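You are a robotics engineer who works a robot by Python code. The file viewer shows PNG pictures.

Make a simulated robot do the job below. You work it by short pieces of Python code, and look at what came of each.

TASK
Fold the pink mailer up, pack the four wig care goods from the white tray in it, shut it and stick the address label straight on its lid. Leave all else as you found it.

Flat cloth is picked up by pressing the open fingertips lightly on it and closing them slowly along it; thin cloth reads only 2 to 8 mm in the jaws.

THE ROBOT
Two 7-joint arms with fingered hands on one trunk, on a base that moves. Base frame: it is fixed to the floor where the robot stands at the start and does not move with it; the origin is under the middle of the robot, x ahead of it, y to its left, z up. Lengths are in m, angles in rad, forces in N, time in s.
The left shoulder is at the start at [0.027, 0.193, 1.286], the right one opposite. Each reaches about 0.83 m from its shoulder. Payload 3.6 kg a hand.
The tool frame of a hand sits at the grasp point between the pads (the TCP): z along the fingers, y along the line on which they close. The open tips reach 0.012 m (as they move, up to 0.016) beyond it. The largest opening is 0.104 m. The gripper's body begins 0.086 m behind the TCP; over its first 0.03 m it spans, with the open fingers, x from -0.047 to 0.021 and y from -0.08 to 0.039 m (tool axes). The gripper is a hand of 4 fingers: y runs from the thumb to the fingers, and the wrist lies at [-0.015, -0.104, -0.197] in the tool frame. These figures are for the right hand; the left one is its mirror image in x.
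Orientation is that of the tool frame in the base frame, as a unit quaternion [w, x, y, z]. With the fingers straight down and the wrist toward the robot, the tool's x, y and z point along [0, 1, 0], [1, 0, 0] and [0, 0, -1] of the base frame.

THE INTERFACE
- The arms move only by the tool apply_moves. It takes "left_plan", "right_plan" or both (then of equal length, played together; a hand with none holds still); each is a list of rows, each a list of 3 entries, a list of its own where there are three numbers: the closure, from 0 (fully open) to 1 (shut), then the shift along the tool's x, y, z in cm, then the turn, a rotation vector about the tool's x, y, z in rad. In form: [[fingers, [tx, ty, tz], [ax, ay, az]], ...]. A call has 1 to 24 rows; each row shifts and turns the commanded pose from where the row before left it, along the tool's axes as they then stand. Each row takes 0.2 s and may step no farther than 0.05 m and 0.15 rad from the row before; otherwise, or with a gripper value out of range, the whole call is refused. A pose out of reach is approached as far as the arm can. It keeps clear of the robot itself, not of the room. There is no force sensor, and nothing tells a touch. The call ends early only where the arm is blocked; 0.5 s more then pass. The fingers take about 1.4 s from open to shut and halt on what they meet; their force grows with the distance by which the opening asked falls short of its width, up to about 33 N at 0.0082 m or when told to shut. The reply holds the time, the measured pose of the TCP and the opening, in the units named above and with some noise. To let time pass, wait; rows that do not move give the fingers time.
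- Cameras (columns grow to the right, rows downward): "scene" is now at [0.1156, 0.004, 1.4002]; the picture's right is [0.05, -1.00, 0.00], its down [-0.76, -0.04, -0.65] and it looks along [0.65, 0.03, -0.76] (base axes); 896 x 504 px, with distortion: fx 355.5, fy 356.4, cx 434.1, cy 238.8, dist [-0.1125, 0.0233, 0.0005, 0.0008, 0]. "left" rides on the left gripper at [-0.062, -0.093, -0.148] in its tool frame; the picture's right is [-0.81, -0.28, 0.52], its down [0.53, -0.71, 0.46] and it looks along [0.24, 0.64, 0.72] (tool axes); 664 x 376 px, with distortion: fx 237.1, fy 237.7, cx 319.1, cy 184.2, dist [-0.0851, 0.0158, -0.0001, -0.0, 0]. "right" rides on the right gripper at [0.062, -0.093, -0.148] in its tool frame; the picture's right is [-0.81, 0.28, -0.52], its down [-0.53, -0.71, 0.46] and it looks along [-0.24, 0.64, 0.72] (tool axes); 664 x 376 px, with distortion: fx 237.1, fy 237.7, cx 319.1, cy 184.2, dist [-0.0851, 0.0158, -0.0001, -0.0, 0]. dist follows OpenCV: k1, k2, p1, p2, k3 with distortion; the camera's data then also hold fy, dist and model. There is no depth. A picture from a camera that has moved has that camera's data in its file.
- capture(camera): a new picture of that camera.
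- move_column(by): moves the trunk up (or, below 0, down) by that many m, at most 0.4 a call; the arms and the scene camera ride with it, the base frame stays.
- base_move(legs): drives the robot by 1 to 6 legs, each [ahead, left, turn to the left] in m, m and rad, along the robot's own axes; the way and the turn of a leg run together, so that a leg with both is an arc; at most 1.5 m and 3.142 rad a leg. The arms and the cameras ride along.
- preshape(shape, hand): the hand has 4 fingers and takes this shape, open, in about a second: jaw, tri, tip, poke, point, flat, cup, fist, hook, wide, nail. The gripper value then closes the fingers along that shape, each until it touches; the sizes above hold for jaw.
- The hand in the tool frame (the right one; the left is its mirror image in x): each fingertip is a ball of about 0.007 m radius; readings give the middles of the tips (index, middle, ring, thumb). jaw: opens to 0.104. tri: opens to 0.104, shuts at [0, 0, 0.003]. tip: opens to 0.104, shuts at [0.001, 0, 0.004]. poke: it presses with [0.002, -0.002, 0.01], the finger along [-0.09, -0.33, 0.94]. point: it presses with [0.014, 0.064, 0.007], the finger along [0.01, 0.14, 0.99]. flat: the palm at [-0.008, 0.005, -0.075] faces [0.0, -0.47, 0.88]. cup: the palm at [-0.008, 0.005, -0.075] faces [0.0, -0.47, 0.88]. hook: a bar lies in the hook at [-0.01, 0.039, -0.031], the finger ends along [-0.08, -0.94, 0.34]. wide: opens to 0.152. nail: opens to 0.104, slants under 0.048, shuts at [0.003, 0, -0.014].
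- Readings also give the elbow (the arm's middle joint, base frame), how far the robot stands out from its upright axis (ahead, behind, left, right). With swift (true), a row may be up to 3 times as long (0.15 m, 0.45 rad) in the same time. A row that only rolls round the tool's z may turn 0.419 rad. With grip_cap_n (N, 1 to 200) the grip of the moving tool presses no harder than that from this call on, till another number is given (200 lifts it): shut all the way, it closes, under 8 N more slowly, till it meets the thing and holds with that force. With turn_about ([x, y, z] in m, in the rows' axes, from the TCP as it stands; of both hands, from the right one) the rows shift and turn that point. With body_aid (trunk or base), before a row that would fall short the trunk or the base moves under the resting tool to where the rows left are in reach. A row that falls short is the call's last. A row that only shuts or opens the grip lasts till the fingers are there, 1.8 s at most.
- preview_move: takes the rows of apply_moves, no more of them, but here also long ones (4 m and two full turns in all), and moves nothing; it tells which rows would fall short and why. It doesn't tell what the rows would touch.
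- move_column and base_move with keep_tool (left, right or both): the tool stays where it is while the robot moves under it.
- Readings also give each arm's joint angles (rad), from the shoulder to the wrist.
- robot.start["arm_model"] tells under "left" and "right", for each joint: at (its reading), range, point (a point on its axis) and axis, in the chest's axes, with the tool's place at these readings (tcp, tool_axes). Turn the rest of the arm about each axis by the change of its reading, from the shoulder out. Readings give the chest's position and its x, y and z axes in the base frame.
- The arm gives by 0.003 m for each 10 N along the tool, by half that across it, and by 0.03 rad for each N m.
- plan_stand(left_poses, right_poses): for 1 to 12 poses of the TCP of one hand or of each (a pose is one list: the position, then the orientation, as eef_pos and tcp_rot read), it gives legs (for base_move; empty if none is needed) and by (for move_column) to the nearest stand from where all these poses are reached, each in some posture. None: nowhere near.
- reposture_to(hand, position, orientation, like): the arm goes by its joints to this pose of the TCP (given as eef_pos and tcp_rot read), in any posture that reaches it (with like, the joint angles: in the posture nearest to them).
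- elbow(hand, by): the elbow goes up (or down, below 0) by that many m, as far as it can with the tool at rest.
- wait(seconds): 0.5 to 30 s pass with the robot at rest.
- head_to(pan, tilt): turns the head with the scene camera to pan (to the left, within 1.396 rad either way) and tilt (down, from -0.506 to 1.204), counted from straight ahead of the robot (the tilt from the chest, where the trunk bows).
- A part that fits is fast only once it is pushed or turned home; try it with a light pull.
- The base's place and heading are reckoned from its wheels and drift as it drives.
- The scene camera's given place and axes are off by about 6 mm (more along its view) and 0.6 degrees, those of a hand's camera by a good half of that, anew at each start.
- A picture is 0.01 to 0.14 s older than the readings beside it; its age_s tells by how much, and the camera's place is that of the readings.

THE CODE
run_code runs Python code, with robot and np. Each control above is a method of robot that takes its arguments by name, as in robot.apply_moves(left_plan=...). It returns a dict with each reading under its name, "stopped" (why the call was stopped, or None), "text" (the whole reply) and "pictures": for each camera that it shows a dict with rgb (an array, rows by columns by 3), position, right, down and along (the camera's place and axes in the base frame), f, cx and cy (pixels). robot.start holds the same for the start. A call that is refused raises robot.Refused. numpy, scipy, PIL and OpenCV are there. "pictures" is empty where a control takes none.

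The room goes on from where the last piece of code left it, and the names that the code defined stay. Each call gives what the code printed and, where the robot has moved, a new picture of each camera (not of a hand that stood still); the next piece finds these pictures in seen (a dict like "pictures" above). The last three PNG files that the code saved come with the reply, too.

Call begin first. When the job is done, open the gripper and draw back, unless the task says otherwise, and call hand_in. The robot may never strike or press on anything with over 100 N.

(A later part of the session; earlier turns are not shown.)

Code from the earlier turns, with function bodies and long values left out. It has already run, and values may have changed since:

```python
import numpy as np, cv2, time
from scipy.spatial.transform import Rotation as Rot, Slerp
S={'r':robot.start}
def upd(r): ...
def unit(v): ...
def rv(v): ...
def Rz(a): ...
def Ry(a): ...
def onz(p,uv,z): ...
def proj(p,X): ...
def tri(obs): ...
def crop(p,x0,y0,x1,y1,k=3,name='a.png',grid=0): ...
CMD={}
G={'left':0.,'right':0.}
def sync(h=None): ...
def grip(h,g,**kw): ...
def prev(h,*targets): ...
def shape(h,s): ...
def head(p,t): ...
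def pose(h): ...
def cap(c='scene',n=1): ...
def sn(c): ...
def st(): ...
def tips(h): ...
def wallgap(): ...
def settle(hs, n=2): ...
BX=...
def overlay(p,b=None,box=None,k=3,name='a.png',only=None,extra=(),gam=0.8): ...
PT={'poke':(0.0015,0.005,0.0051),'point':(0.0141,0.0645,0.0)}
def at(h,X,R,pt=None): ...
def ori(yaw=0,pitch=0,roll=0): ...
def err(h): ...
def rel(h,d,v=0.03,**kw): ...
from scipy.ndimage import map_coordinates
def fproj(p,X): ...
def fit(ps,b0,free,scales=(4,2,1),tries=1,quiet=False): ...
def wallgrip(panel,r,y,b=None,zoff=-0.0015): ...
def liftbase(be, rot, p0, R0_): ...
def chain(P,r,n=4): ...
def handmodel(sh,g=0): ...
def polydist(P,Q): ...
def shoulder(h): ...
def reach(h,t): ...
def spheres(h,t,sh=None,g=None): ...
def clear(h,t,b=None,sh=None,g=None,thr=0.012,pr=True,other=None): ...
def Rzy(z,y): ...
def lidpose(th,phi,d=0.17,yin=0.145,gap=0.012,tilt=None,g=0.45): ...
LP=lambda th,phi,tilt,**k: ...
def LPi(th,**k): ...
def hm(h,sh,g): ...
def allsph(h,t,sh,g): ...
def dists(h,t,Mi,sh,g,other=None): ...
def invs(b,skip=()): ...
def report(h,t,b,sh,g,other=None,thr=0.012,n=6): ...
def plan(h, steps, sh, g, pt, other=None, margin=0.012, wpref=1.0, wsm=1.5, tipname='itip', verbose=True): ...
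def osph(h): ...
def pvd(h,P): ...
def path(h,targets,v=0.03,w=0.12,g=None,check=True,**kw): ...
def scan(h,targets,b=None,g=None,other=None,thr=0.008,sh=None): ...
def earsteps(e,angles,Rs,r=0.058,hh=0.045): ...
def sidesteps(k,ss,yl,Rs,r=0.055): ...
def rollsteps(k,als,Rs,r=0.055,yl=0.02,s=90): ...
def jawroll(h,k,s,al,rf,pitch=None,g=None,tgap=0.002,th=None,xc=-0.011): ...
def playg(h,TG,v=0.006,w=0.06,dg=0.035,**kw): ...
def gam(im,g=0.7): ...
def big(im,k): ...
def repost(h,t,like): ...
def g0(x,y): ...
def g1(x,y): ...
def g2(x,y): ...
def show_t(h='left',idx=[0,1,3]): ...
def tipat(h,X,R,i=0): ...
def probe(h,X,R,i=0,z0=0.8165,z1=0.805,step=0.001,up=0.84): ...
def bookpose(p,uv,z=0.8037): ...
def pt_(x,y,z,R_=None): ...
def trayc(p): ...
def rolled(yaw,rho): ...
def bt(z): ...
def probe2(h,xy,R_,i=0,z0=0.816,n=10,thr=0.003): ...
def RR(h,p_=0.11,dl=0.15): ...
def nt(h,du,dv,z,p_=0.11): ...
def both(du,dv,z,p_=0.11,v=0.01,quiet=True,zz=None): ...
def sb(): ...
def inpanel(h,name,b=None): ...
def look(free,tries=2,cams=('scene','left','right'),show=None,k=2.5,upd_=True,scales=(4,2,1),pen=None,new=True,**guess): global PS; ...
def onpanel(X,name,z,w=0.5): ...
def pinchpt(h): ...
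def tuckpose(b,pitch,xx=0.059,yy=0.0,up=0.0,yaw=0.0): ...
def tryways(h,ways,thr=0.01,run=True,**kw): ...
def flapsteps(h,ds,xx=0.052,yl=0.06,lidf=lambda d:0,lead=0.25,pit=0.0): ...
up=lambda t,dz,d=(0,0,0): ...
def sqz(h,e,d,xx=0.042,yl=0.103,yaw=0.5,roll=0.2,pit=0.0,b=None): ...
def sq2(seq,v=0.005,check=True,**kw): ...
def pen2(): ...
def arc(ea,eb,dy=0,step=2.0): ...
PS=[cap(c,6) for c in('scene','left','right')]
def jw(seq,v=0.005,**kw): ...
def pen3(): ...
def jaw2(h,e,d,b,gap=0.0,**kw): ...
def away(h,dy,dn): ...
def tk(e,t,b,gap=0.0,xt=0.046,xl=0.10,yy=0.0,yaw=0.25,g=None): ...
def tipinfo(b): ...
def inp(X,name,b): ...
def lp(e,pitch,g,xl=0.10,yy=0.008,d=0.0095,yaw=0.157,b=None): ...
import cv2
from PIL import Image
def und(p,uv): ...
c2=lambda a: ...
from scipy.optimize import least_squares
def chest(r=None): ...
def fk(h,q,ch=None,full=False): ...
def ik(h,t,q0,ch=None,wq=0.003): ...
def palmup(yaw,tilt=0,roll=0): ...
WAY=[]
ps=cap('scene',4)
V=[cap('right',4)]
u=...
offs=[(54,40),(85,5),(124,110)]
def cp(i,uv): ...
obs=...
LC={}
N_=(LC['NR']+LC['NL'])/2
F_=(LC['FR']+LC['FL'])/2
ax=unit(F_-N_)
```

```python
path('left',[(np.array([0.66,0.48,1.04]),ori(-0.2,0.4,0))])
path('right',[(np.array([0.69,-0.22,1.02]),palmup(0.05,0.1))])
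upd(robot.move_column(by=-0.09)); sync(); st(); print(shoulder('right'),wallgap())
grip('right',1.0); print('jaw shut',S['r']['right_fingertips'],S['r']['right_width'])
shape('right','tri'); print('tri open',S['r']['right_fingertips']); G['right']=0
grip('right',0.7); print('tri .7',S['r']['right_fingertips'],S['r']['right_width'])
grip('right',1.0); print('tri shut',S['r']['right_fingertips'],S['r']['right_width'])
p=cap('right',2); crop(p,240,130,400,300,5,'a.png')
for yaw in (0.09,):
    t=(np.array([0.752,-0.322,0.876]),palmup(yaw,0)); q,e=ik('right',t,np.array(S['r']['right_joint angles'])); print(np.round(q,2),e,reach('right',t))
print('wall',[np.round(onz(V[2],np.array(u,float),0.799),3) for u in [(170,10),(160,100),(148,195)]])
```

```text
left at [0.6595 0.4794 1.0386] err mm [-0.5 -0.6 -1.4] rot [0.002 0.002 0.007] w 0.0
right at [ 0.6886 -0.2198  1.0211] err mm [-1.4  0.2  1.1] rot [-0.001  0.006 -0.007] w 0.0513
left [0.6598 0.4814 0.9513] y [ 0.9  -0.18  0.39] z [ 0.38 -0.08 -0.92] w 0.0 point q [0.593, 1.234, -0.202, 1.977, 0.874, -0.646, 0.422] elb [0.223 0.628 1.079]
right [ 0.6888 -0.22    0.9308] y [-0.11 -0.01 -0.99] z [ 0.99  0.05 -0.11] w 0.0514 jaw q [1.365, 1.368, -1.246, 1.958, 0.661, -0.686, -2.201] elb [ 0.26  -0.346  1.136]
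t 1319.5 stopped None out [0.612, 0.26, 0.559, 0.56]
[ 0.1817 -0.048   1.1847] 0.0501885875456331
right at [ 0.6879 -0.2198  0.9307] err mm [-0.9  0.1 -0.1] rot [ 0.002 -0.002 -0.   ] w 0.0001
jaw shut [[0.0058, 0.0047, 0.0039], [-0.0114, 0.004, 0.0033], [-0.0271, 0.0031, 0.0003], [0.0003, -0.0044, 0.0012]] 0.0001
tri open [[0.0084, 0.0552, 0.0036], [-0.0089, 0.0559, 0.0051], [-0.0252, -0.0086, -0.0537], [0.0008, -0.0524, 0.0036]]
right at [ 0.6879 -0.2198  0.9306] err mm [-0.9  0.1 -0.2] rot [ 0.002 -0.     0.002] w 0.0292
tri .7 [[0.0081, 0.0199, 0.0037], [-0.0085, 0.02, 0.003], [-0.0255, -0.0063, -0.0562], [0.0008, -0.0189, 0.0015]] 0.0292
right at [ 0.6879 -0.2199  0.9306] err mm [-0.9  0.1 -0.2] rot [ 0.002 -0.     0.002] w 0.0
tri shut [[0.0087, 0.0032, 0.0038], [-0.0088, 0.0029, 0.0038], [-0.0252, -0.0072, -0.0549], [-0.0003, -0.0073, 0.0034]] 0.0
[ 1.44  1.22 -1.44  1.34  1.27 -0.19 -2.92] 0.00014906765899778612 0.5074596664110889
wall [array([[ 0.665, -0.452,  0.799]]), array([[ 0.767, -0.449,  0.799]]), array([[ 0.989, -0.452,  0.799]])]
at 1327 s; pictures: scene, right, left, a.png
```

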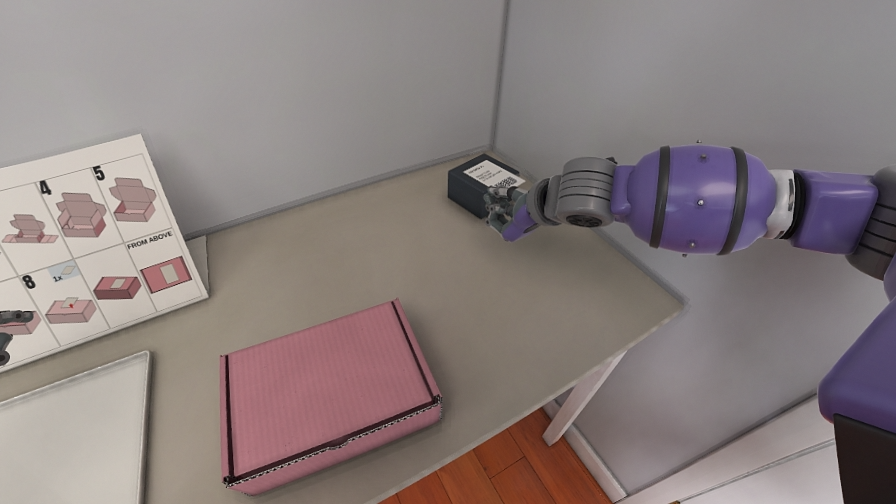

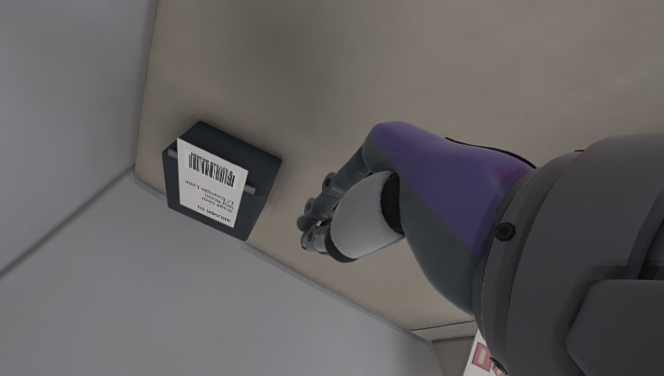

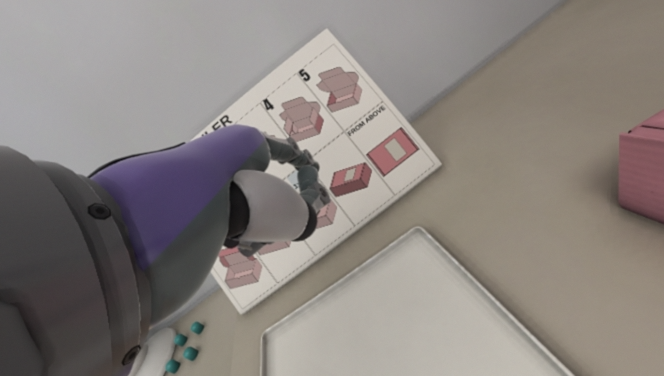

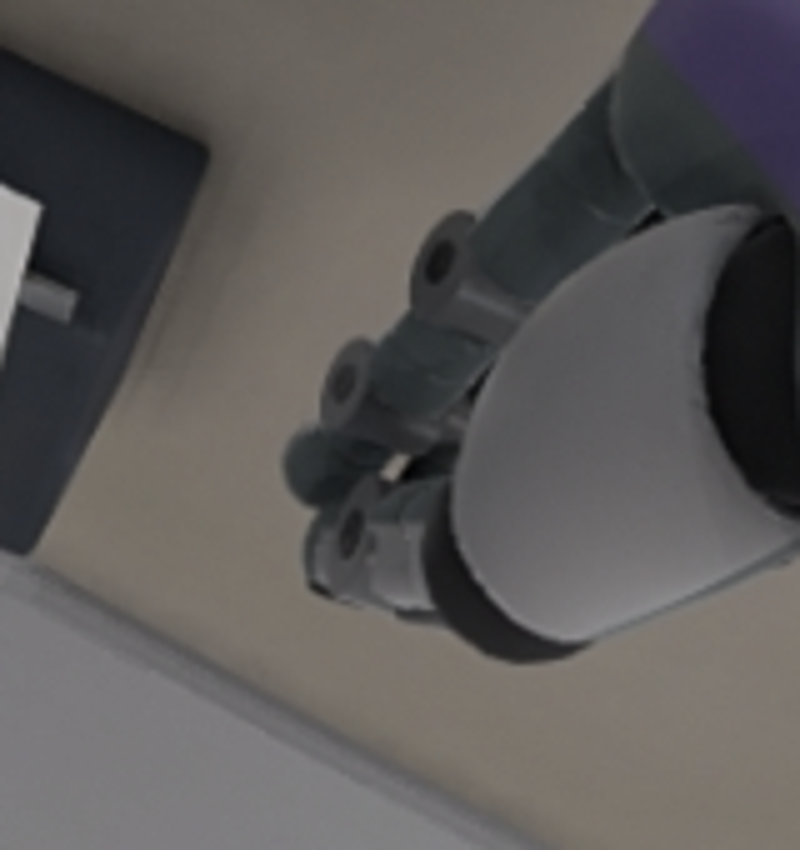

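```python
src='''
def labpts(L,n=14,w=0.0755,l=0.113):
    # L: (centre, R) ; x along the length (to far end), y left
    c,R=L; s=np.linspace(-0.44,0.44,n); P=[];N=[]
    for sg in(1,-1):
        P+=[(a*l,sg*w/2,0) for a in s]; N+=[(0,sg,0)]*n
        P+=[(sg*l/2,a*w,0) for a in s]; N+=[(sg,0,0)]*n
    return c+np.array(P)@R.T,np.array(N,float)@R.T
def labedges(p,L,rng=4.,w=0.0755,l=0.113,minc=10):
    P,N=labpts(L,w=w,l=l); u,ok=fproj(p,P); T_=np.cross(L[1][:,2],N); u2,_=fproj(p,P+T_*0.002); u3,_=fproj(p,P+N*0.002)
    im=p['rgb'].astype(float); g=cv2.GaussianBlur(im[...,1],(0,0),0.7); out=[]
    for i in range(len(P)):
        if not ok[i]: continue
        t=unit(u2[i]-u[i]); n=np.array([-t[1],t[0]]); n*=np.sign(n@(u3[i]-u[i]))
        s=np.arange(-rng-1,rng+1.01,0.25); v=np.mean([map_coordinates(g,(u[i]+s[:,None]*n+k*t).T[::-1],order=1) for k in(-1,0,1)],0)
        d=v[:-8]-v[8:]; j=d.argmax()
        if d[j]<minc or j in(0,len(d)-1): continue
        dj=0.5*(d[j-1]-d[j+1])/(d[j-1]-2*d[j]+d[j+1]-1e-9)
        out.append((i,u[i]+(s[j+4]+dj*0.25)*n,n,v[max(j-2,0)]))
    if out:
        b=np.percentile([o[3] for o in out],70); out=[o for o in out if o[3]>0.8*b]
    return out
def labfit(ps,L,rngs=(6,3,2),free=(0,1,2,3,4,5),w=0.0755,l=0.113,quiet=False):
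    free=list(free)
    for rng in rngs:
        E=[labedges(p,L,rng,w,l) for p in ps]
        def mk(x):
            v=np.zeros(6); v[free]=x; return (L[0]+v[:3]*1e-3,L[1]@rv(v[3:]*1e-2))
        def f(x):
            P,_=labpts(mk(x),w=w,l=l); r=[]
            for p,e in zip(ps,E):
                u,_=fproj(p,P); r+=[(u[i]-m)@n for i,m,n,_ in e]
            return np.r_[r,x*0.01]
        r=least_squares(f,np.zeros(len(free)),loss='cauchy',f_scale=0.5); L=mk(r.x)
    if not quiet: print('label c',np.round(L[0],4),'yaw/pitch(down)/roll',np.round(Rot.from_matrix(L[1]).as_euler('ZYX'),3),'n',[len(e) for e in E],'med res',round(float(np.median(abs(r.fun[:-len(free)]))),2))
    return L
def labcorn(L,w=0.0755,l=0.113): return L[0]+np.array([(-l/2,-w/2,0),(-l/2,w/2,0),(l/2,w/2,0),(l/2,-w/2,0)])@L[1].T
def labshow(p,Ls,name='a.png',k=4,m=45,extra=()):
    U=[proj(p,labcorn(L)) for L in Ls]; a=np.concatenate(U); x0,y0=np.maximum(a.min(0)-m,0).astype(int); x1,y1=(a.max(0)+m).astype(int)
    im=p['rgb'][y0:y1,x0:x1]; im=(255*(im/255.)**0.8).astype(np.uint8); im=cv2.resize(im,None,fx=k,fy=k,interpolation=cv2.INTER_CUBIC)
    for u,c in zip(U,[(0,255,255),(255,255,0),(0,255,0)]):
        q=(u-[x0,y0]+0.5)*k-0.5
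        for i in range(4):
            for s in(0,0.4,0.8): cv2.line(im,tuple(np.round(q[i-1]+(q[i]-q[i-1])*s).astype(int).tolist()),tuple(np.round(q[i-1]+(q[i]-q[i-1])*(s+0.2)).astype(int).tolist()),c,1,cv2.LINE_AA)
    for X in extra: cv2.circle(im,tuple(np.round((np.ravel(proj(p,X))-[x0,y0]+0.5)*k).astype(int).tolist()),3,(255,0,0),-1)
    Image.fromarray(im).save(name)
'''
open('h20.py','w').write(src); exec(src)
L0=((N_+F_)/2,Rz(0.237))
print('old'); Lo=labfit(V,L0)
for w_,l_ in((0.075,0.1125),(0.076,0.114),(0.0745,0.112)): labfit(V,L0,w=w_,l=l_)
upd(robot.base_move(legs=[[0,0.06,0]])); sync(); st(); print(wallgap())
V=[cap('right',3)]
grip('right',0.62)
path('right',[(np.array([0.79,-0.19,0.92]),palmup(0.05,0.1))]); V.append(cap('right',3)); print(wallgap())
path('right',[(np.array([0.72,-0.22,0.90]),palmup(0.05,0.1)),(np.array([0.68,-0.28,0.885]),palmup(0.08,0.0))]); V.append(cap('right',3)); print(wallgap())
for p in V: labfit([p],Lo,rngs=(9,5,2))
L=labfit(V,Lo,rngs=(9,5,2)); labshow(V[2],[L]); st()
```

```text
old
label c [ 0.8    -0.3104  0.8771] yaw/pitch(down)/roll [ 0.233 -0.011 -0.003] n [56, 56, 56] med res 0.17
label c [ 0.7998 -0.3104  0.8772] yaw/pitch(down)/roll [ 0.232 -0.014 -0.007] n [56, 56, 56] med res 0.22
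label c [ 0.8005 -0.3105  0.8767] yaw/pitch(down)/roll [ 0.233 -0.005 -0.003] n [56, 56, 56] med res 0.16
label c [ 0.7995 -0.3102  0.8774] yaw/pitch(down)/roll [ 0.23  -0.018 -0.012] n [56, 56, 56] med res 0.26
left [0.6607 0.5408 0.949 ] y [ 0.9  -0.18  0.39] z [ 0.38 -0.08 -0.92] w 0.0 point q [0.593, 1.23, -0.204, 1.977, 0.873, -0.646, 0.422] elb [0.225 0.691 1.082]
right [ 0.6871 -0.161   0.9308] y [-0.11 -0.01 -0.99] z [ 0.99  0.04 -0.11] w 0.0 tri q [1.365, 1.367, -1.248, 1.958, 0.661, -0.684, -2.201] elb [ 0.259 -0.287  1.138]
t 1328.1 stopped None out [0.611, 0.26, 0.559, 0.559]
0.11256212829440387
right at [ 0.687  -0.1613  0.9307] err mm [-0.1 -0.3 -0.1] rot [-0.    -0.    -0.002] w 0.0375
right at [ 0.7898 -0.1909  0.9189] err mm [-0.2 -0.9 -1.1] rot [ 0.     0.008 -0.   ] w 0.0374
0.14675450433025722
right at [ 0.6796 -0.2811  0.8838] err mm [-0.4 -1.1 -1.2] rot [-0.003  0.001 -0.004] w 0.0374
0.07775450433025727
label c [ 0.7977 -0.3104  0.8779] yaw/pitch(down)/roll [ 0.234 -0.003 -0.   ] n [56] med res 0.05
label c [ 0.7995 -0.3128  0.8777] yaw/pitch(down)/roll [ 0.233 -0.007  0.001] n [56] med res 0.06
label c [ 0.7979 -0.3124  0.876 ] yaw/pitch(down)/roll [ 0.234 -0.009  0.   ] n [56] med res 0.07
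label c [ 0.8009 -0.3117  0.8754] yaw/pitch(down)/roll [ 0.234 -0.017 -0.01 ] n [56, 37, 56] med res 0.33
left [0.6606 0.5406 0.9491] y [ 0.9  -0.18  0.39] z [ 0.38 -0.08 -0.92] w 0.0 point q [0.593, 1.23, -0.204, 1.976, 0.873, -0.646, 0.422] elb [0.225 0.691 1.082]
right [ 0.6796 -0.2811  0.8838] y [-0. -0. -1.] z [ 1.    0.08 -0.  ] w 0.0374 tri q [1.229, 1.436, -1.309, 1.581, 0.866, -0.133, -2.508] elb [ 0.235 -0.292  1.141]
t 1332.7 stopped None out [0.611, 0.26, 0.559, 0.594]
at 1333 s; pictures: scene, right, left, a.png
```

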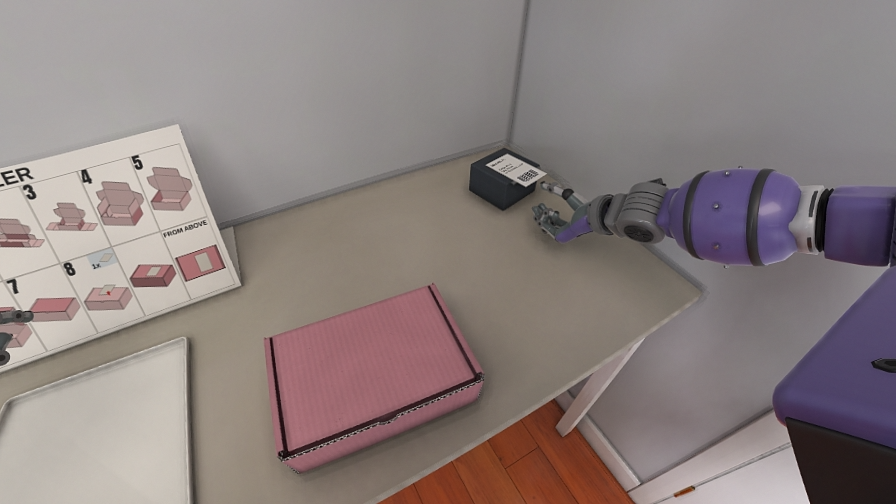

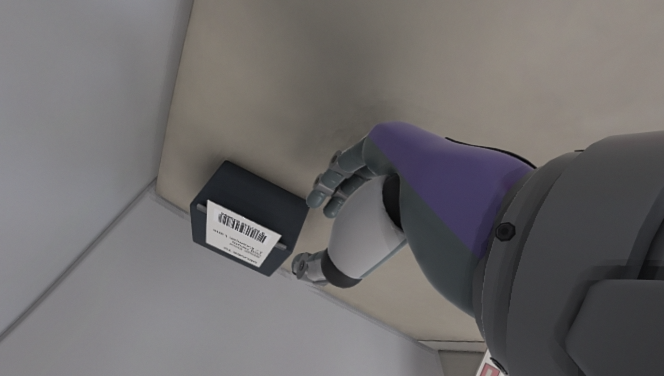

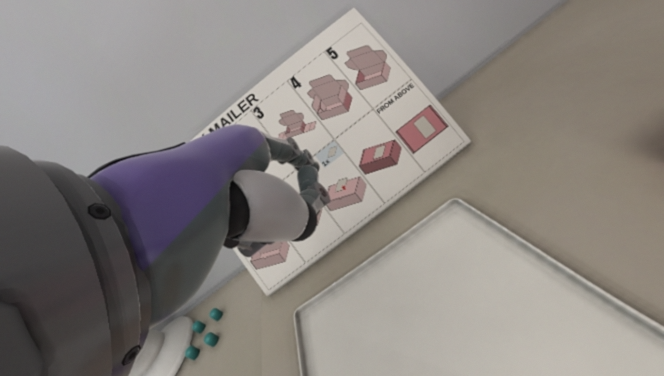

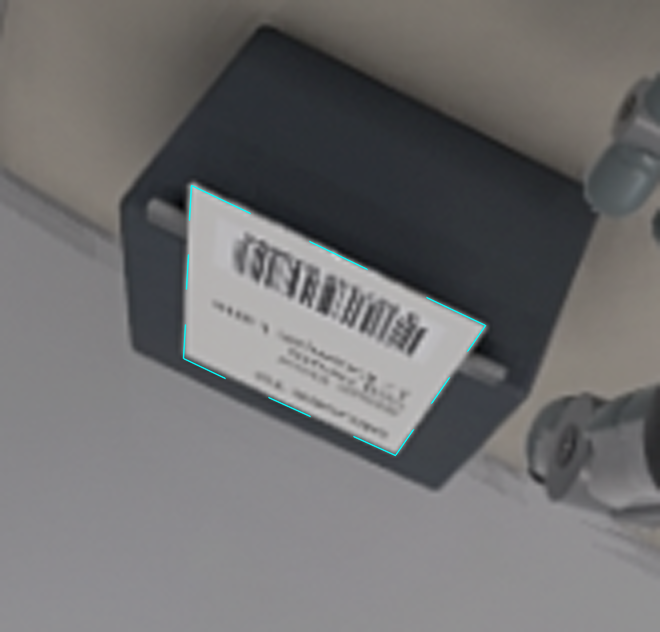

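```python
LW,LL=0.076,0.114
import functools
lf=lambda ps,L,**k:labfit(ps,L,w=LW,l=LL,**k)
for p in V: L=lf([p],L)
def pinchpose(L,yaw,depth=0.011,dz=0,side=0):
    N=L[0]+L[1]@[-LL/2+depth,side,0]; R=palmup(yaw,0); return (N-R@[0,0,0.0035]+[0,0,dz],R)
tpre=pinchpose(L,0.11,-0.025); tin=pinchpose(L,0.11)
print(tpre[0],tin[0]); print(prev('right',tpre,tin,(tin[0]+[0,0,0.05],tin[1])))
path('right',[tpre],v=0.02); settle(['right'],2); st(); print(wallgap())
p=cap('right',3); L=lf([p],L); labshow(p,[L],extra=[pose('right')[0]]+list(tips('right')))
print(tips('right'))
```

```text
label c [ 0.7995 -0.3109  0.8767] yaw/pitch(down)/roll [ 0.234 -0.002 -0.001] n [56] med res 0.05
label c [ 0.8007 -0.3132  0.8766] yaw/pitch(down)/roll [ 0.232 -0.005 -0.   ] n [56] med res 0.05
label c [ 0.7997 -0.3122  0.8753] yaw/pitch(down)/roll [ 0.234 -0.008  0.   ] n [56] med res 0.07
[ 0.7164 -0.3315  0.8747] [ 0.7515 -0.3232  0.875 ]
every row is in reach
right fingertips at the last pose, as now bent (base frame): [[0.819, -0.112, 0.898], [0.812, -0.096, 0.898], [0.75, -0.103, 0.932], [0.814, -0.104, 0.952]]
right at [ 0.7166 -0.3307  0.8757] err mm [0.2 0.9 1. ] rot [-0.001  0.001 -0.002] w 0.0374
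wallgap 0.039
left [0.6607 0.5405 0.9491] y [ 0.9  -0.18  0.39] z [ 0.38 -0.08 -0.92] w 0.0 point q [0.593, 1.23, -0.204, 1.976, 0.873, -0.646, 0.422] elb [0.225 0.691 1.082]
right [ 0.7164 -0.3304  0.8758] y [-0. -0. -1.] z [ 0.99  0.11 -0.  ] w 0.0374 tri q [1.726, 1.293, -1.895, 1.211, -0.099, 0.183, -1.449] elb [ 0.286 -0.277  1.142]
t 1336.5 stopped None out [0.617, 0.26, 0.558, 0.632]
0.039754504330257234
label c [ 0.7983 -0.3119  0.8765] yaw/pitch(down)/roll [ 0.232 -0.007  0.003] n [41] med res 0.06
[[ 0.7205 -0.3392  0.8485]
 [ 0.7184 -0.3215  0.8492]
 [ 0.6588 -0.3111  0.8829]
 [ 0.7193 -0.3296  0.903 ]]
at 1336 s; pictures: scene, right, a.png
```

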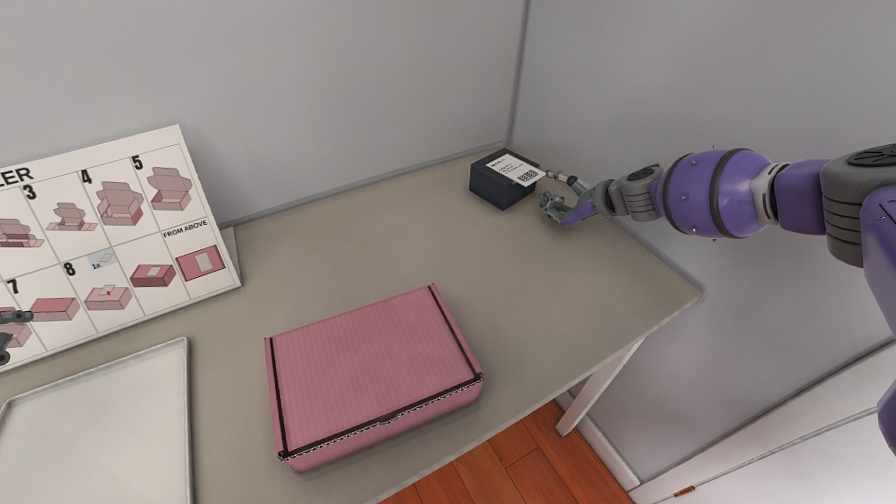

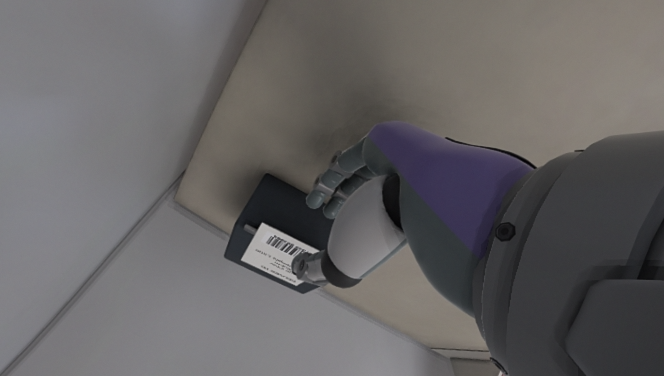

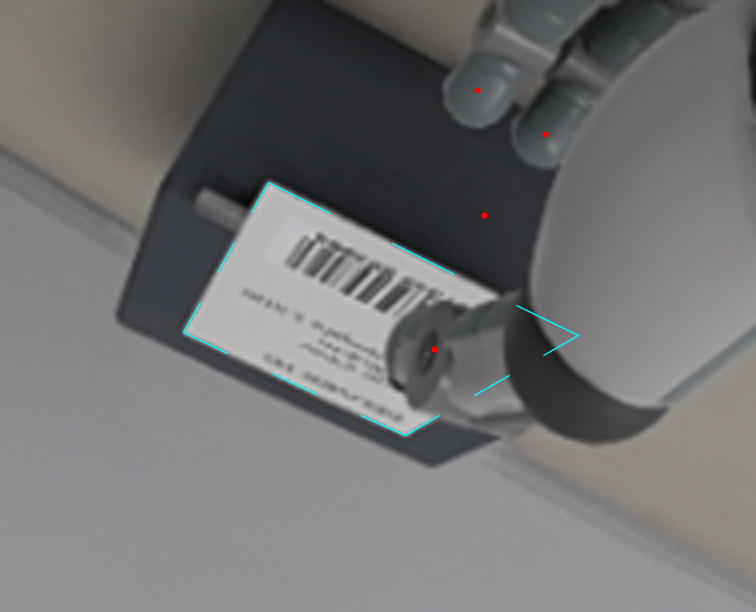

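```python
L=(np.array([0.799,-0.312,0.876]),Rz(0.233))
tin=pinchpose(L,0.11,0.0105)
e_=CMD['right'][0]-tpre[0]
path('right',[(tin[0]+e_,tin[1])],v=0.008); settle(['right'],2)
grip('right',0.85); print(tips('right'))
p=cap('right',3); L1=lf([p],L); labshow(p,[L1],extra=list(tips('right')))
print([np.round((t-L1[0])@L1[1]+[LL/2,0,0],4) for t in tips('right')])
ps=cap('scene',3); labshow(ps,[L],'b.png',k=7,m=30,extra=list(tips('right')))
```

```text
right at [ 0.7511 -0.3228  0.876 ] err mm [ 0.9 -0.8 -1.1] rot [-0.004  0.002 -0.003] w 0.0374
right at [ 0.7512 -0.3227  0.876 ] err mm [-0.1 -0.   0. ] rot [-0.002 -0.    -0.   ] w 0.0172
[[ 0.7557 -0.3298  0.8641]
 [ 0.753  -0.3125  0.8623]
 [ 0.6936 -0.3034  0.8831]
 [ 0.7522 -0.3231  0.8869]]
label c [ 0.7991 -0.3127  0.8763] yaw/pitch(down)/roll [ 0.231 -0.006  0.001] n [37] med res 0.04
[array([ 0.0108, -0.0068, -0.012 ]), array([ 0.0121,  0.0107, -0.0138]), array([-0.0435,  0.0332,  0.0073]), array([0.0091, 0.0006, 0.0108])]
at 1341 s; pictures: scene, right, a.png, b.png
```

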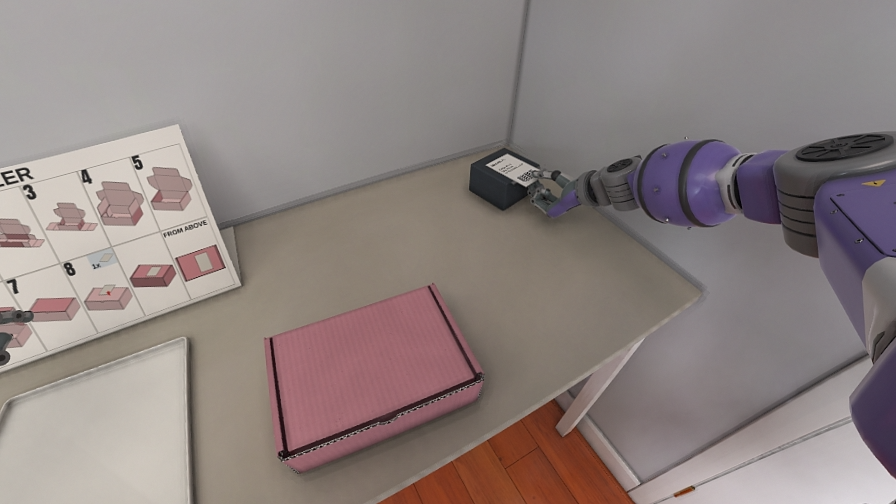

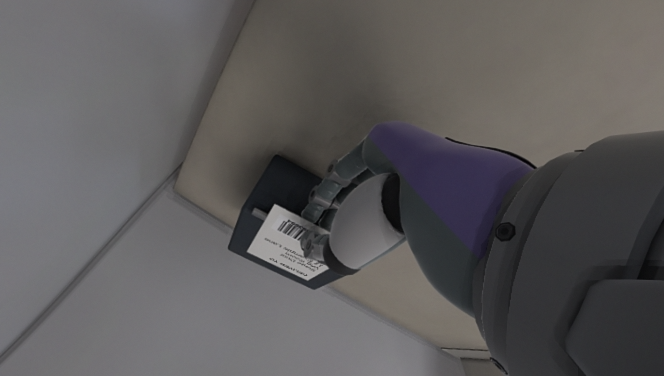

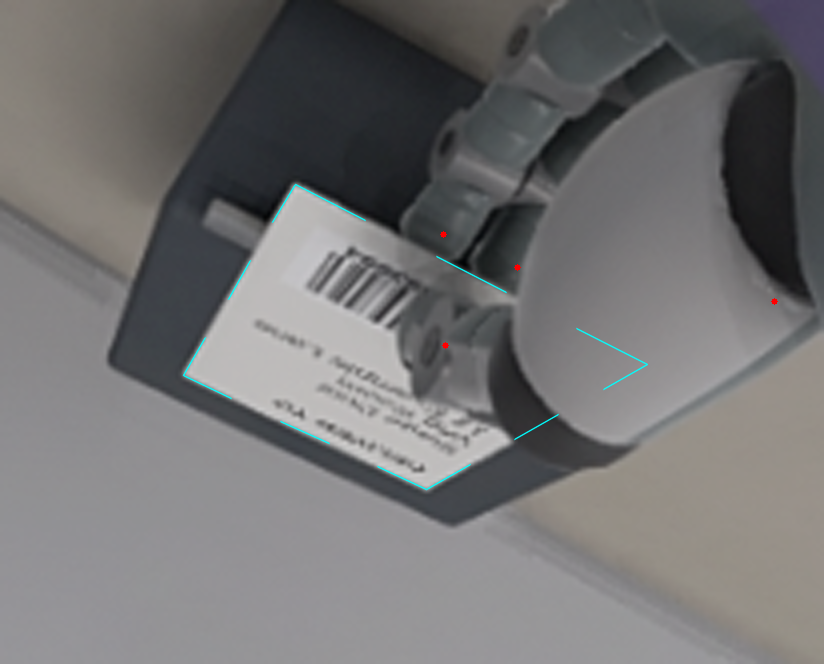

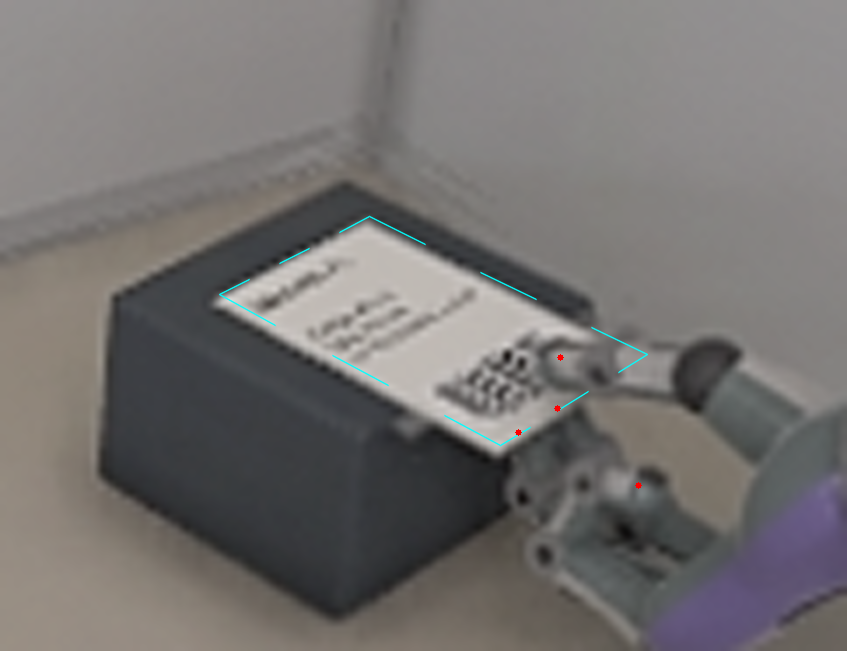

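```python
grip('right',1.0,grip_cap_n=7); upd(robot.wait(seconds=0.5)); print(S['r']['right_fingertips'],err('right'))
p=cap('right',3); L1=lf([p],L); labshow(p,[L1],extra=list(tips('right')))
print([np.round((t-L1[0])@L1[1]+[LL/2,0,0],4) for t in tips('right')])
```

```text
right at [ 0.7512 -0.3227  0.876 ] err mm [-0.1 -0.   0. ] rot [ 0.    -0.001  0.002] w 0.0
[[0.0091, 0.0053, 0.0041], [-0.0092, 0.0053, 0.0027], [-0.0248, -0.0068, -0.0613], [-0.0007, -0.0061, 0.0015]] [-0.0001 -0.      0.    ]
label c [ 0.7896 -0.315   0.8816] yaw/pitch(down)/roll [ 0.231 -0.008 -0.058] n [34] med res 0.07
[array([ 0.0207, -0.0077, -0.0111]), array([ 0.0216,  0.0106, -0.01  ]), array([-0.0398,  0.0334,  0.004 ]), array([0.0194, 0.0017, 0.0009])]
at 1342 s; pictures: scene, right, a.png
```

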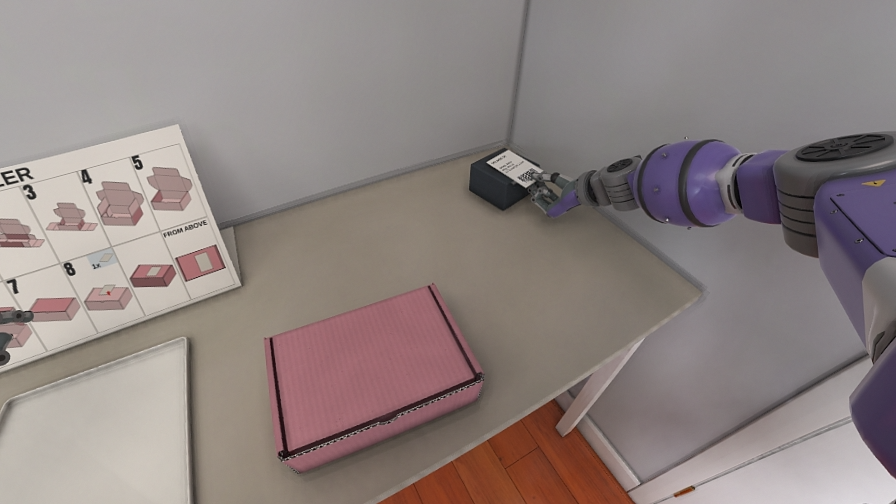

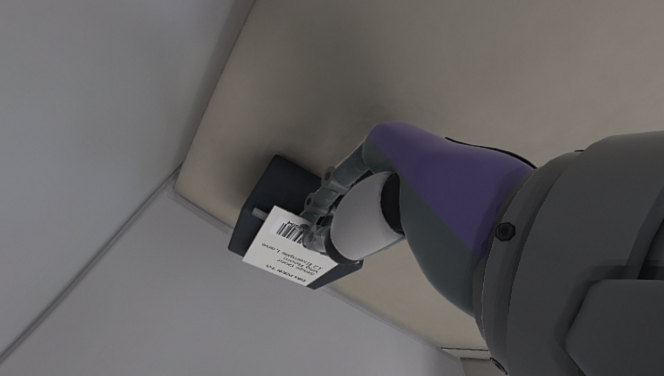

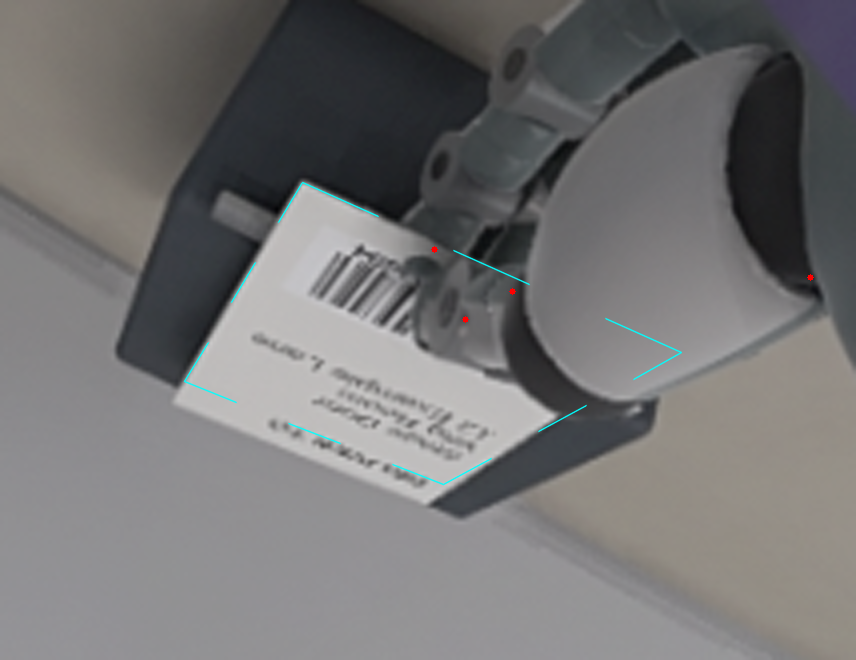

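```python
def about(L,X,R): return (X+R@(L[0]-X),R@L[1])
X=pose('right')[0]
L1=lf([p],about(L,X,rv(L[1][:,1]*-0.12)),rngs=(5,3,2))
print([np.round((t-L1[0])@L1[1]+[LL/2,0,0],4) for t in tips('right')])
def inhand(L):
    P,R=pose('right'); return (R.T@(L[0]-P),R.T@L[1])
def fromhand(H,t=None):
    P,R=t or pose('right'); return (P+R@H[0],R@H[1])
LH=inhand(L1)
rel('right',[-0.003,0,0.015],v=0.005); rel('right',[-0.01,0.01,0.035],v=0.012)
p=cap('right',3); L1=lf([p],fromhand(LH),rngs=(8,4,2)); labshow(p,[L1],extra=list(tips('right'))); LH=inhand(L1)
print([np.round((t-L1[0])@L1[1]+[LL/2,0,0],4) for t in tips('right')]); st()
```

```text
label c [ 0.7979 -0.313   0.8809] yaw/pitch(down)/roll [ 0.226 -0.086 -0.055] n [40] med res 0.03
[array([ 0.0115, -0.0082, -0.0068]), array([ 0.0123,  0.0101, -0.0059]), array([-0.0481,  0.0323,  0.0127]), array([0.0111, 0.0012, 0.0052])]
right at [ 0.7468 -0.3235  0.8891] err mm [-1.4 -0.8 -1.9] rot [ 0.001 -0.002  0.005] w 0.0
right at [ 0.7365 -0.3127  0.9255] err mm [-1.7 -0.1 -0.5] rot [ 0.001 -0.002  0.005] w 0.0
label c [ 0.7858 -0.3029  0.9294] yaw/pitch(down)/roll [ 0.229 -0.085 -0.061] n [40] med res 0.05
[array([ 0.0092, -0.0076, -0.0056]), array([ 0.01  ,  0.0107, -0.0045]), array([-0.0549,  0.0335,  0.0125]), array([0.0088, 0.0017, 0.0065])]
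left [0.6606 0.5406 0.9491] y [ 0.9  -0.18  0.39] z [ 0.38 -0.08 -0.92] w 0.0 point q [0.593, 1.23, -0.204, 1.976, 0.873, -0.646, 0.422] elb [0.225 0.691 1.082]
right [ 0.7365 -0.3127  0.9255] y [ 0.  0. -1.] z [0.99 0.11 0.  ] w 0.0 tri q [2.157, 1.271, -2.299, 1.295, -0.304, 0.155, -1.134] elb [ 0.297 -0.278  1.179]
t 1344.9 stopped None out [0.637, 0.26, 0.559, 0.617]
at 1345 s; pictures: scene, right, a.png
```

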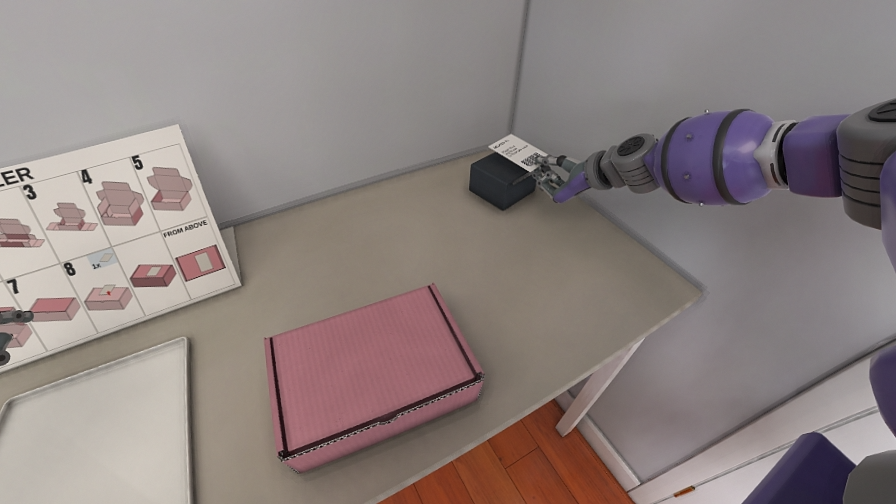

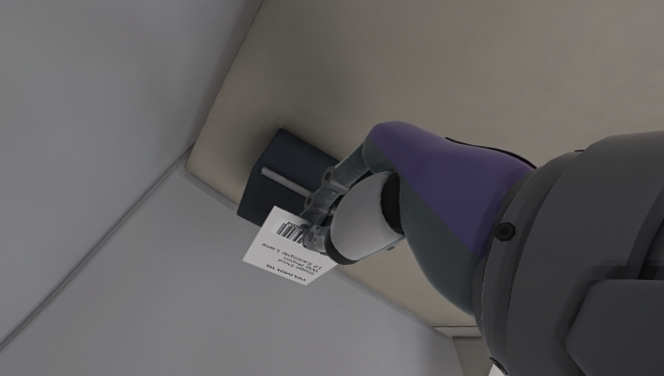

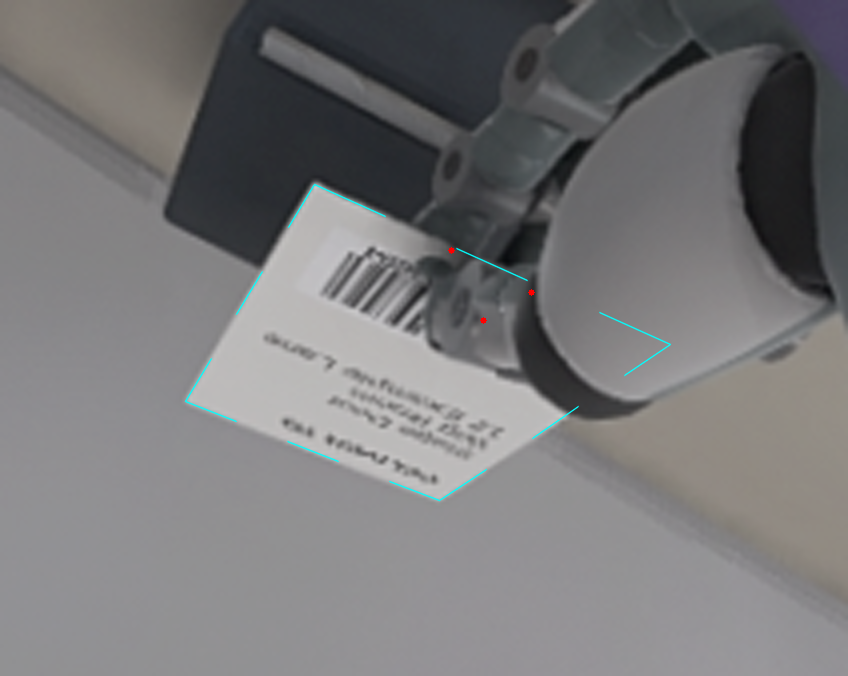

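```python
def labtarget(b,al,h=0.0,yb=-0.019,xc=-0.001):
    # label whose far edge is h above its final place on the lid, tilted by al (far end down)
    Rb=Rz(b['a']); o=np.array([b['x'],b['y'],0]); far=o+Rb@[xc+LL/2,yb,0]; far[2]=ZL(xc+LL/2)+h
    R=Rb@Ry(al); return (far-R@[LL/2,0,0],R)
ZL=lambda x:0.8825-(0.079-x)*0.03
def handfor(Lt,H):
    R=Lt[1]@H[1].T; return (Lt[0]-R@H[0],R)
for al in (0.12,0.16,0.2,0.25):
    t=handfor(labtarget(BX,al),LH); sp=spheres('right',t,'jaw',1.0); out={}
    for k in('i','itip','m','mtip','palm'):
        v=sp[k]; xb=(v[:,:2]-[BX['x'],BX['y']])@Rz(BX['a'])[:2,0]
        top=np.where(xb>-0.075,ZL(xb),0.882); d=np.where(xb>-0.085,v[:,2]-top,np.hypot(xb+0.085,np.maximum(v[:,2]-0.882,0)))-v[:,3]; out[k]=round(d.min()*1000,1)
    print(al,np.round(t[0],4),np.round(t[1][:,2],2),out)
t=handfor(labtarget(BX,0.2),LH)
c,C=chest()
tlp=at('left',np.array([0.575,0.12,0.893]),ori(-1.2,0.25,0),PT['point'])
for dz in (0,0.09):
  for dx,dy in ((0,0),(0,0.08),(-0.05,0.05),(-0.05,0.12),(-0.1,0.1)):
    ch=(c+[dx-(0.038 if dz else 0),dy,dz],C)
    q,e=ik('right',t,np.array([1.2,1.0,-1.4,2.0,0,-0.8,-1.6]),ch); ql,el=ik('left',tlp,np.array([1.3,0.2,-1.1,0.9,1.3,-1.4,-0.8]),ch)
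    print(dz,dx,dy,np.round(q,2),round(e,3),'|',np.round(ql,2),round(el,3))
```

```text
0.12 [0.4749 0.1296 0.8952] [ 0.96 -0.2  -0.21] {'i': np.float64(-7.9), 'itip': np.float64(-0.6), 'm': np.float64(-21.1), 'mtip': np.float64(-7.8), 'palm': np.float64(38.6)}
0.16 [0.4755 0.1296 0.8994] [ 0.95 -0.2  -0.25] {'i': np.float64(-2.3), 'itip': np.float64(3.9), 'm': np.float64(-15.5), 'mtip': np.float64(-3.3), 'palm': np.float64(39.9)}
0.2 [0.4763 0.1295 0.9036] [ 0.94 -0.2  -0.29] {'i': np.float64(3.3), 'itip': np.float64(8.5), 'm': np.float64(-9.9), 'mtip': np.float64(1.3), 'palm': np.float64(42.0)}
0.25 [0.4775 0.1294 0.9089] [ 0.92 -0.19 -0.33] {'i': np.float64(10.3), 'itip': np.float64(14.1), 'm': np.float64(-2.8), 'mtip': np.float64(6.9), 'palm': np.float64(45.5)}
0 0 0 [ 1.74  0.36 -1.92  2.46  0.58 -1.96 -0.83] 0.021 | [ 0.98  0.48 -0.71  1.98  1.02 -1.13 -0.31] 0.0
0 0 0.08 [ 1.17  0.68 -1.41  2.46  0.17 -1.96 -1.46] 0.14 | [ 1.02  0.26 -0.8   1.88  0.83 -1.16 -0.22] 0.0
0 -0.05 0.05 [ 1.26  0.67 -1.37  2.46  0.29 -1.92 -1.47] 0.005 | [ 1.13  0.32 -0.79  1.72  1.   -1.09 -0.34] 0.0
0 -0.05 0.12 [ 1.06  0.89 -1.12  2.46  0.29 -1.73 -1.66] 0.068 | [ 1.17  0.14 -0.86  1.6   0.88 -1.08 -0.28] 0.0
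0 -0.1 0.1 [ 1.36  0.87 -1.35  2.38  0.42 -1.66 -1.54] 0.0 | [ 1.28  0.15 -0.86  1.4   1.04 -1.01 -0.42] 0.0
0.09 0 0 [ 1.06  0.51 -1.47  2.21  0.01 -1.8  -1.47] 0.0 | [ 0.97  0.43 -0.8   1.64  1.1  -0.91 -0.58] 0.0
0.09 0 0.08 [ 1.06  0.8  -1.46  2.33  0.04 -1.63 -1.46] 0.0 | [ 1.02  0.24 -0.86  1.54  0.93 -0.9  -0.47] 0.0
0.09 -0.05 0.05 [ 1.16  0.67 -1.43  2.17  0.14 -1.61 -1.5 ] 0.0 | [ 1.13  0.25 -0.86  1.35  1.13 -0.87 -0.64] 0.0
0.09 -0.05 0.12 [ 1.16  0.91 -1.43  2.23  0.18 -1.44 -1.51] 0.0 | [ 1.18  0.08 -0.92  1.21  1.03 -0.82 -0.57] 0.0
0.09 -0.1 0.1 [ 1.25  0.8  -1.4   2.07  0.26 -1.41 -1.57] 0.0 | [ 1.31  0.04 -0.9   0.93  1.24 -0.8  -0.8 ] 0.0
at 1345 s; pictures: none, as the robot has not moved
```

```python
path('right',[(np.array([0.70,-0.20,0.95]),palmup(0.05,0.15)),(np.array([0.66,-0.08,0.95]),palmup(-0.1,0.3))],v=0.025,w=0.08)
st(); print(wallgap())
upd(robot.move_column(by=0.09)); sync()
upd(robot.base_move(legs=[[-0.04,0.04,0]])); sync(); head(-0.1,0.95); st()
p=cap('right',3); L1=lf([p],fromhand(LH),rngs=(6,3,2)); labshow(p,[L1],extra=list(tips('right'))); LH=inhand(L1)
print([np.round((t-L1[0])@L1[1]+[LL/2,0,0],4) for t in tips('right')]); print(LH)
```

```text
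right at [ 0.6574 -0.0828  0.9512] err mm [-2.6 -2.8  1.2] rot [ 0.005 -0.003  0.004] w 0.0
left [0.6607 0.5404 0.9494] y [ 0.9  -0.18  0.39] z [ 0.38 -0.08 -0.92] w 0.0 point q [0.595, 1.232, -0.202, 1.977, 0.874, -0.648, 0.422] elb [0.223 0.69  1.08 ]
right [ 0.6574 -0.0828  0.9512] y [-0.29  0.03 -0.96] z [ 0.95 -0.09 -0.29] w 0.0 tri q [1.4, 1.18, -1.1, 2.161, -2.381, 1.274, 1.1] elb [ 0.303 -0.263  1.11 ]
t 1350.6 stopped None out [0.611, 0.26, 0.559, 0.543]
0.12865831631233055
left [0.6203 0.582  1.0399] y [ 0.9  -0.18  0.39] z [ 0.38 -0.08 -0.92] w 0.0 point q [0.578, 1.091, -0.337, 1.815, 0.908, -0.693, 0.272] elb [0.179 0.712 1.151]
right [ 0.6179 -0.0419  1.0398] y [-0.29  0.03 -0.96] z [ 0.95 -0.09 -0.29] w 0.0 tri q [0.916, 0.963, -0.745, 1.99, -2.461, 1.367, 0.873] elb [ 0.242 -0.192  1.151]
t 1355.2 stopped None out [0.612, 0.26, 0.539, 0.516]
label c [ 0.6661 -0.0396  1.0288] yaw/pitch(down)/roll [ 0.025  0.214 -0.031] n [39] med res 0.03
[array([ 0.0101, -0.0102, -0.0057]), array([ 0.0108,  0.0081, -0.0045]), array([-0.0541,  0.0307,  0.0124]), array([ 0.0096, -0.001 ,  0.0065])]
(array([-0.0068, -0.0035,  0.0489]), array([[-0.1156, -0.9916, -0.058 ],
       [-0.081 ,  0.0676, -0.9944],
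       [ 0.99  , -0.1103, -0.0882]]))
at 1355 s; pictures: scene, right, left, a.png
```

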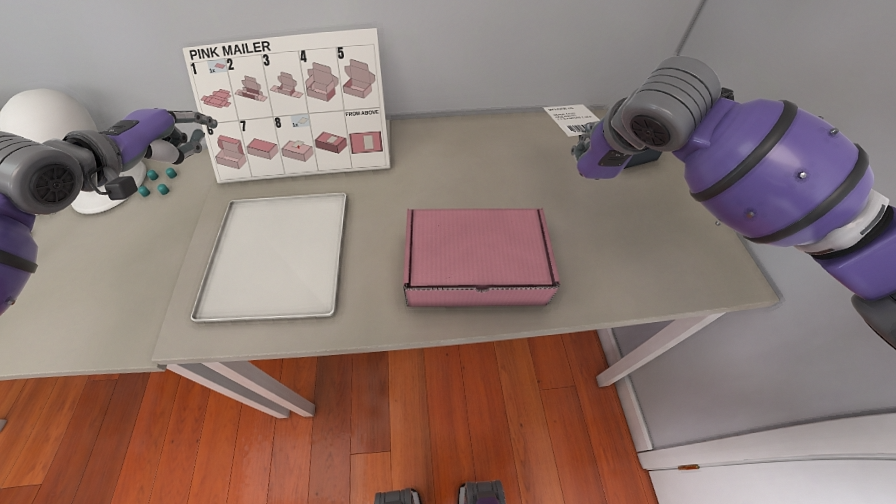

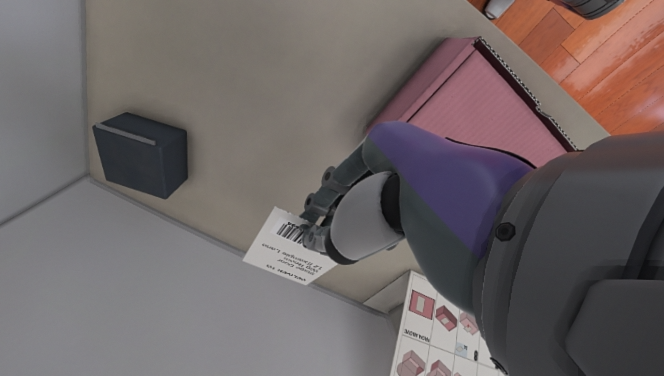

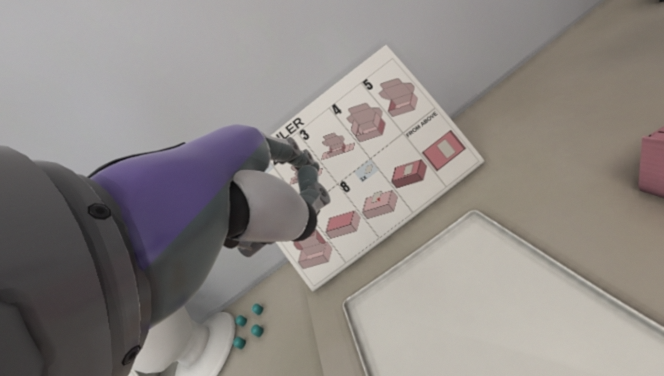

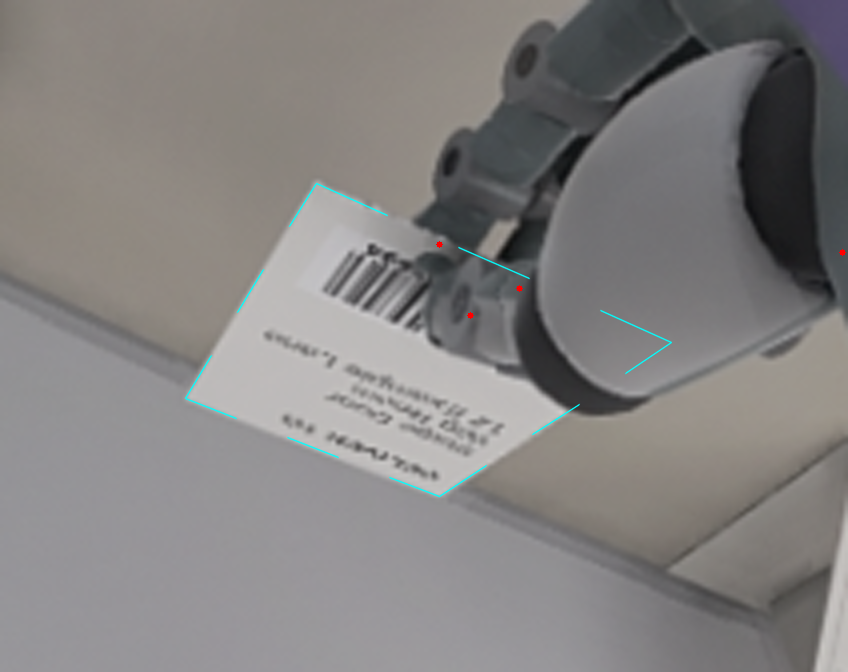

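```python
b=look(['x','y','a'],cams=('scene','right'))
Rl=ori(-1.3,0.25,0)
tl1=at('left',np.array([0.60,0.15,0.97]),Rl,PT['point'])
path('left',[(np.array([0.62,0.40,1.03]),ori(-0.7,0.3,0)),tl1]); st()
b=look(['x','y','a','z','lid','F','B'],show=1,upd_=False)
for i in range(3): fit([PS[i]],BX,['x','y','a'])
overlay(PS[0],b,k=5,name='b.png')
```

```text
fit {'x': 0.5271, 'y': 0.1381, 'a': -0.0924} score 52.52
left at [0.5977 0.2109 0.9555] err mm [ 0.1 -0.8  0.8] rot [ 0.     0.005 -0.001] w 0.0
left [0.5977 0.2109 0.9555] y [ 0.26 -0.93  0.25] z [ 0.06 -0.24 -0.97] w 0.0 point q [1.065, 0.349, -0.864, 1.347, 1.37, -1.014, -0.742] elb [0.334 0.524 1.096]
right [ 0.6191 -0.04    1.0397] y [-0.29  0.03 -0.96] z [ 0.95 -0.09 -0.29] w 0.0 tri q [0.918, 0.963, -0.745, 1.991, -2.461, 1.368, 0.873] elb [ 0.242 -0.192  1.151]
t 1358.6 stopped None out [0.569, 0.26, 0.357, 0.515]
fit {'x': 0.526, 'y': 0.1414, 'a': -0.0872, 'z': 0.8004, 'lid': 91.1, 'F': 86.9, 'B': 90.5} score 82.04
a.png box (314, 73, 628, 376) k 2.5
fit {'x': 0.5272, 'y': 0.1392, 'a': -0.0974} score 36.98
fit {'x': 0.5271, 'y': 0.1421, 'a': -0.0868} score 32.9
fit {'x': 0.527, 'y': 0.1374, 'a': -0.0874} score 15.98
b.png box (377, 182, 583, 332) k 5
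at 1359 s; pictures: scene, left, a.png, b.png
```

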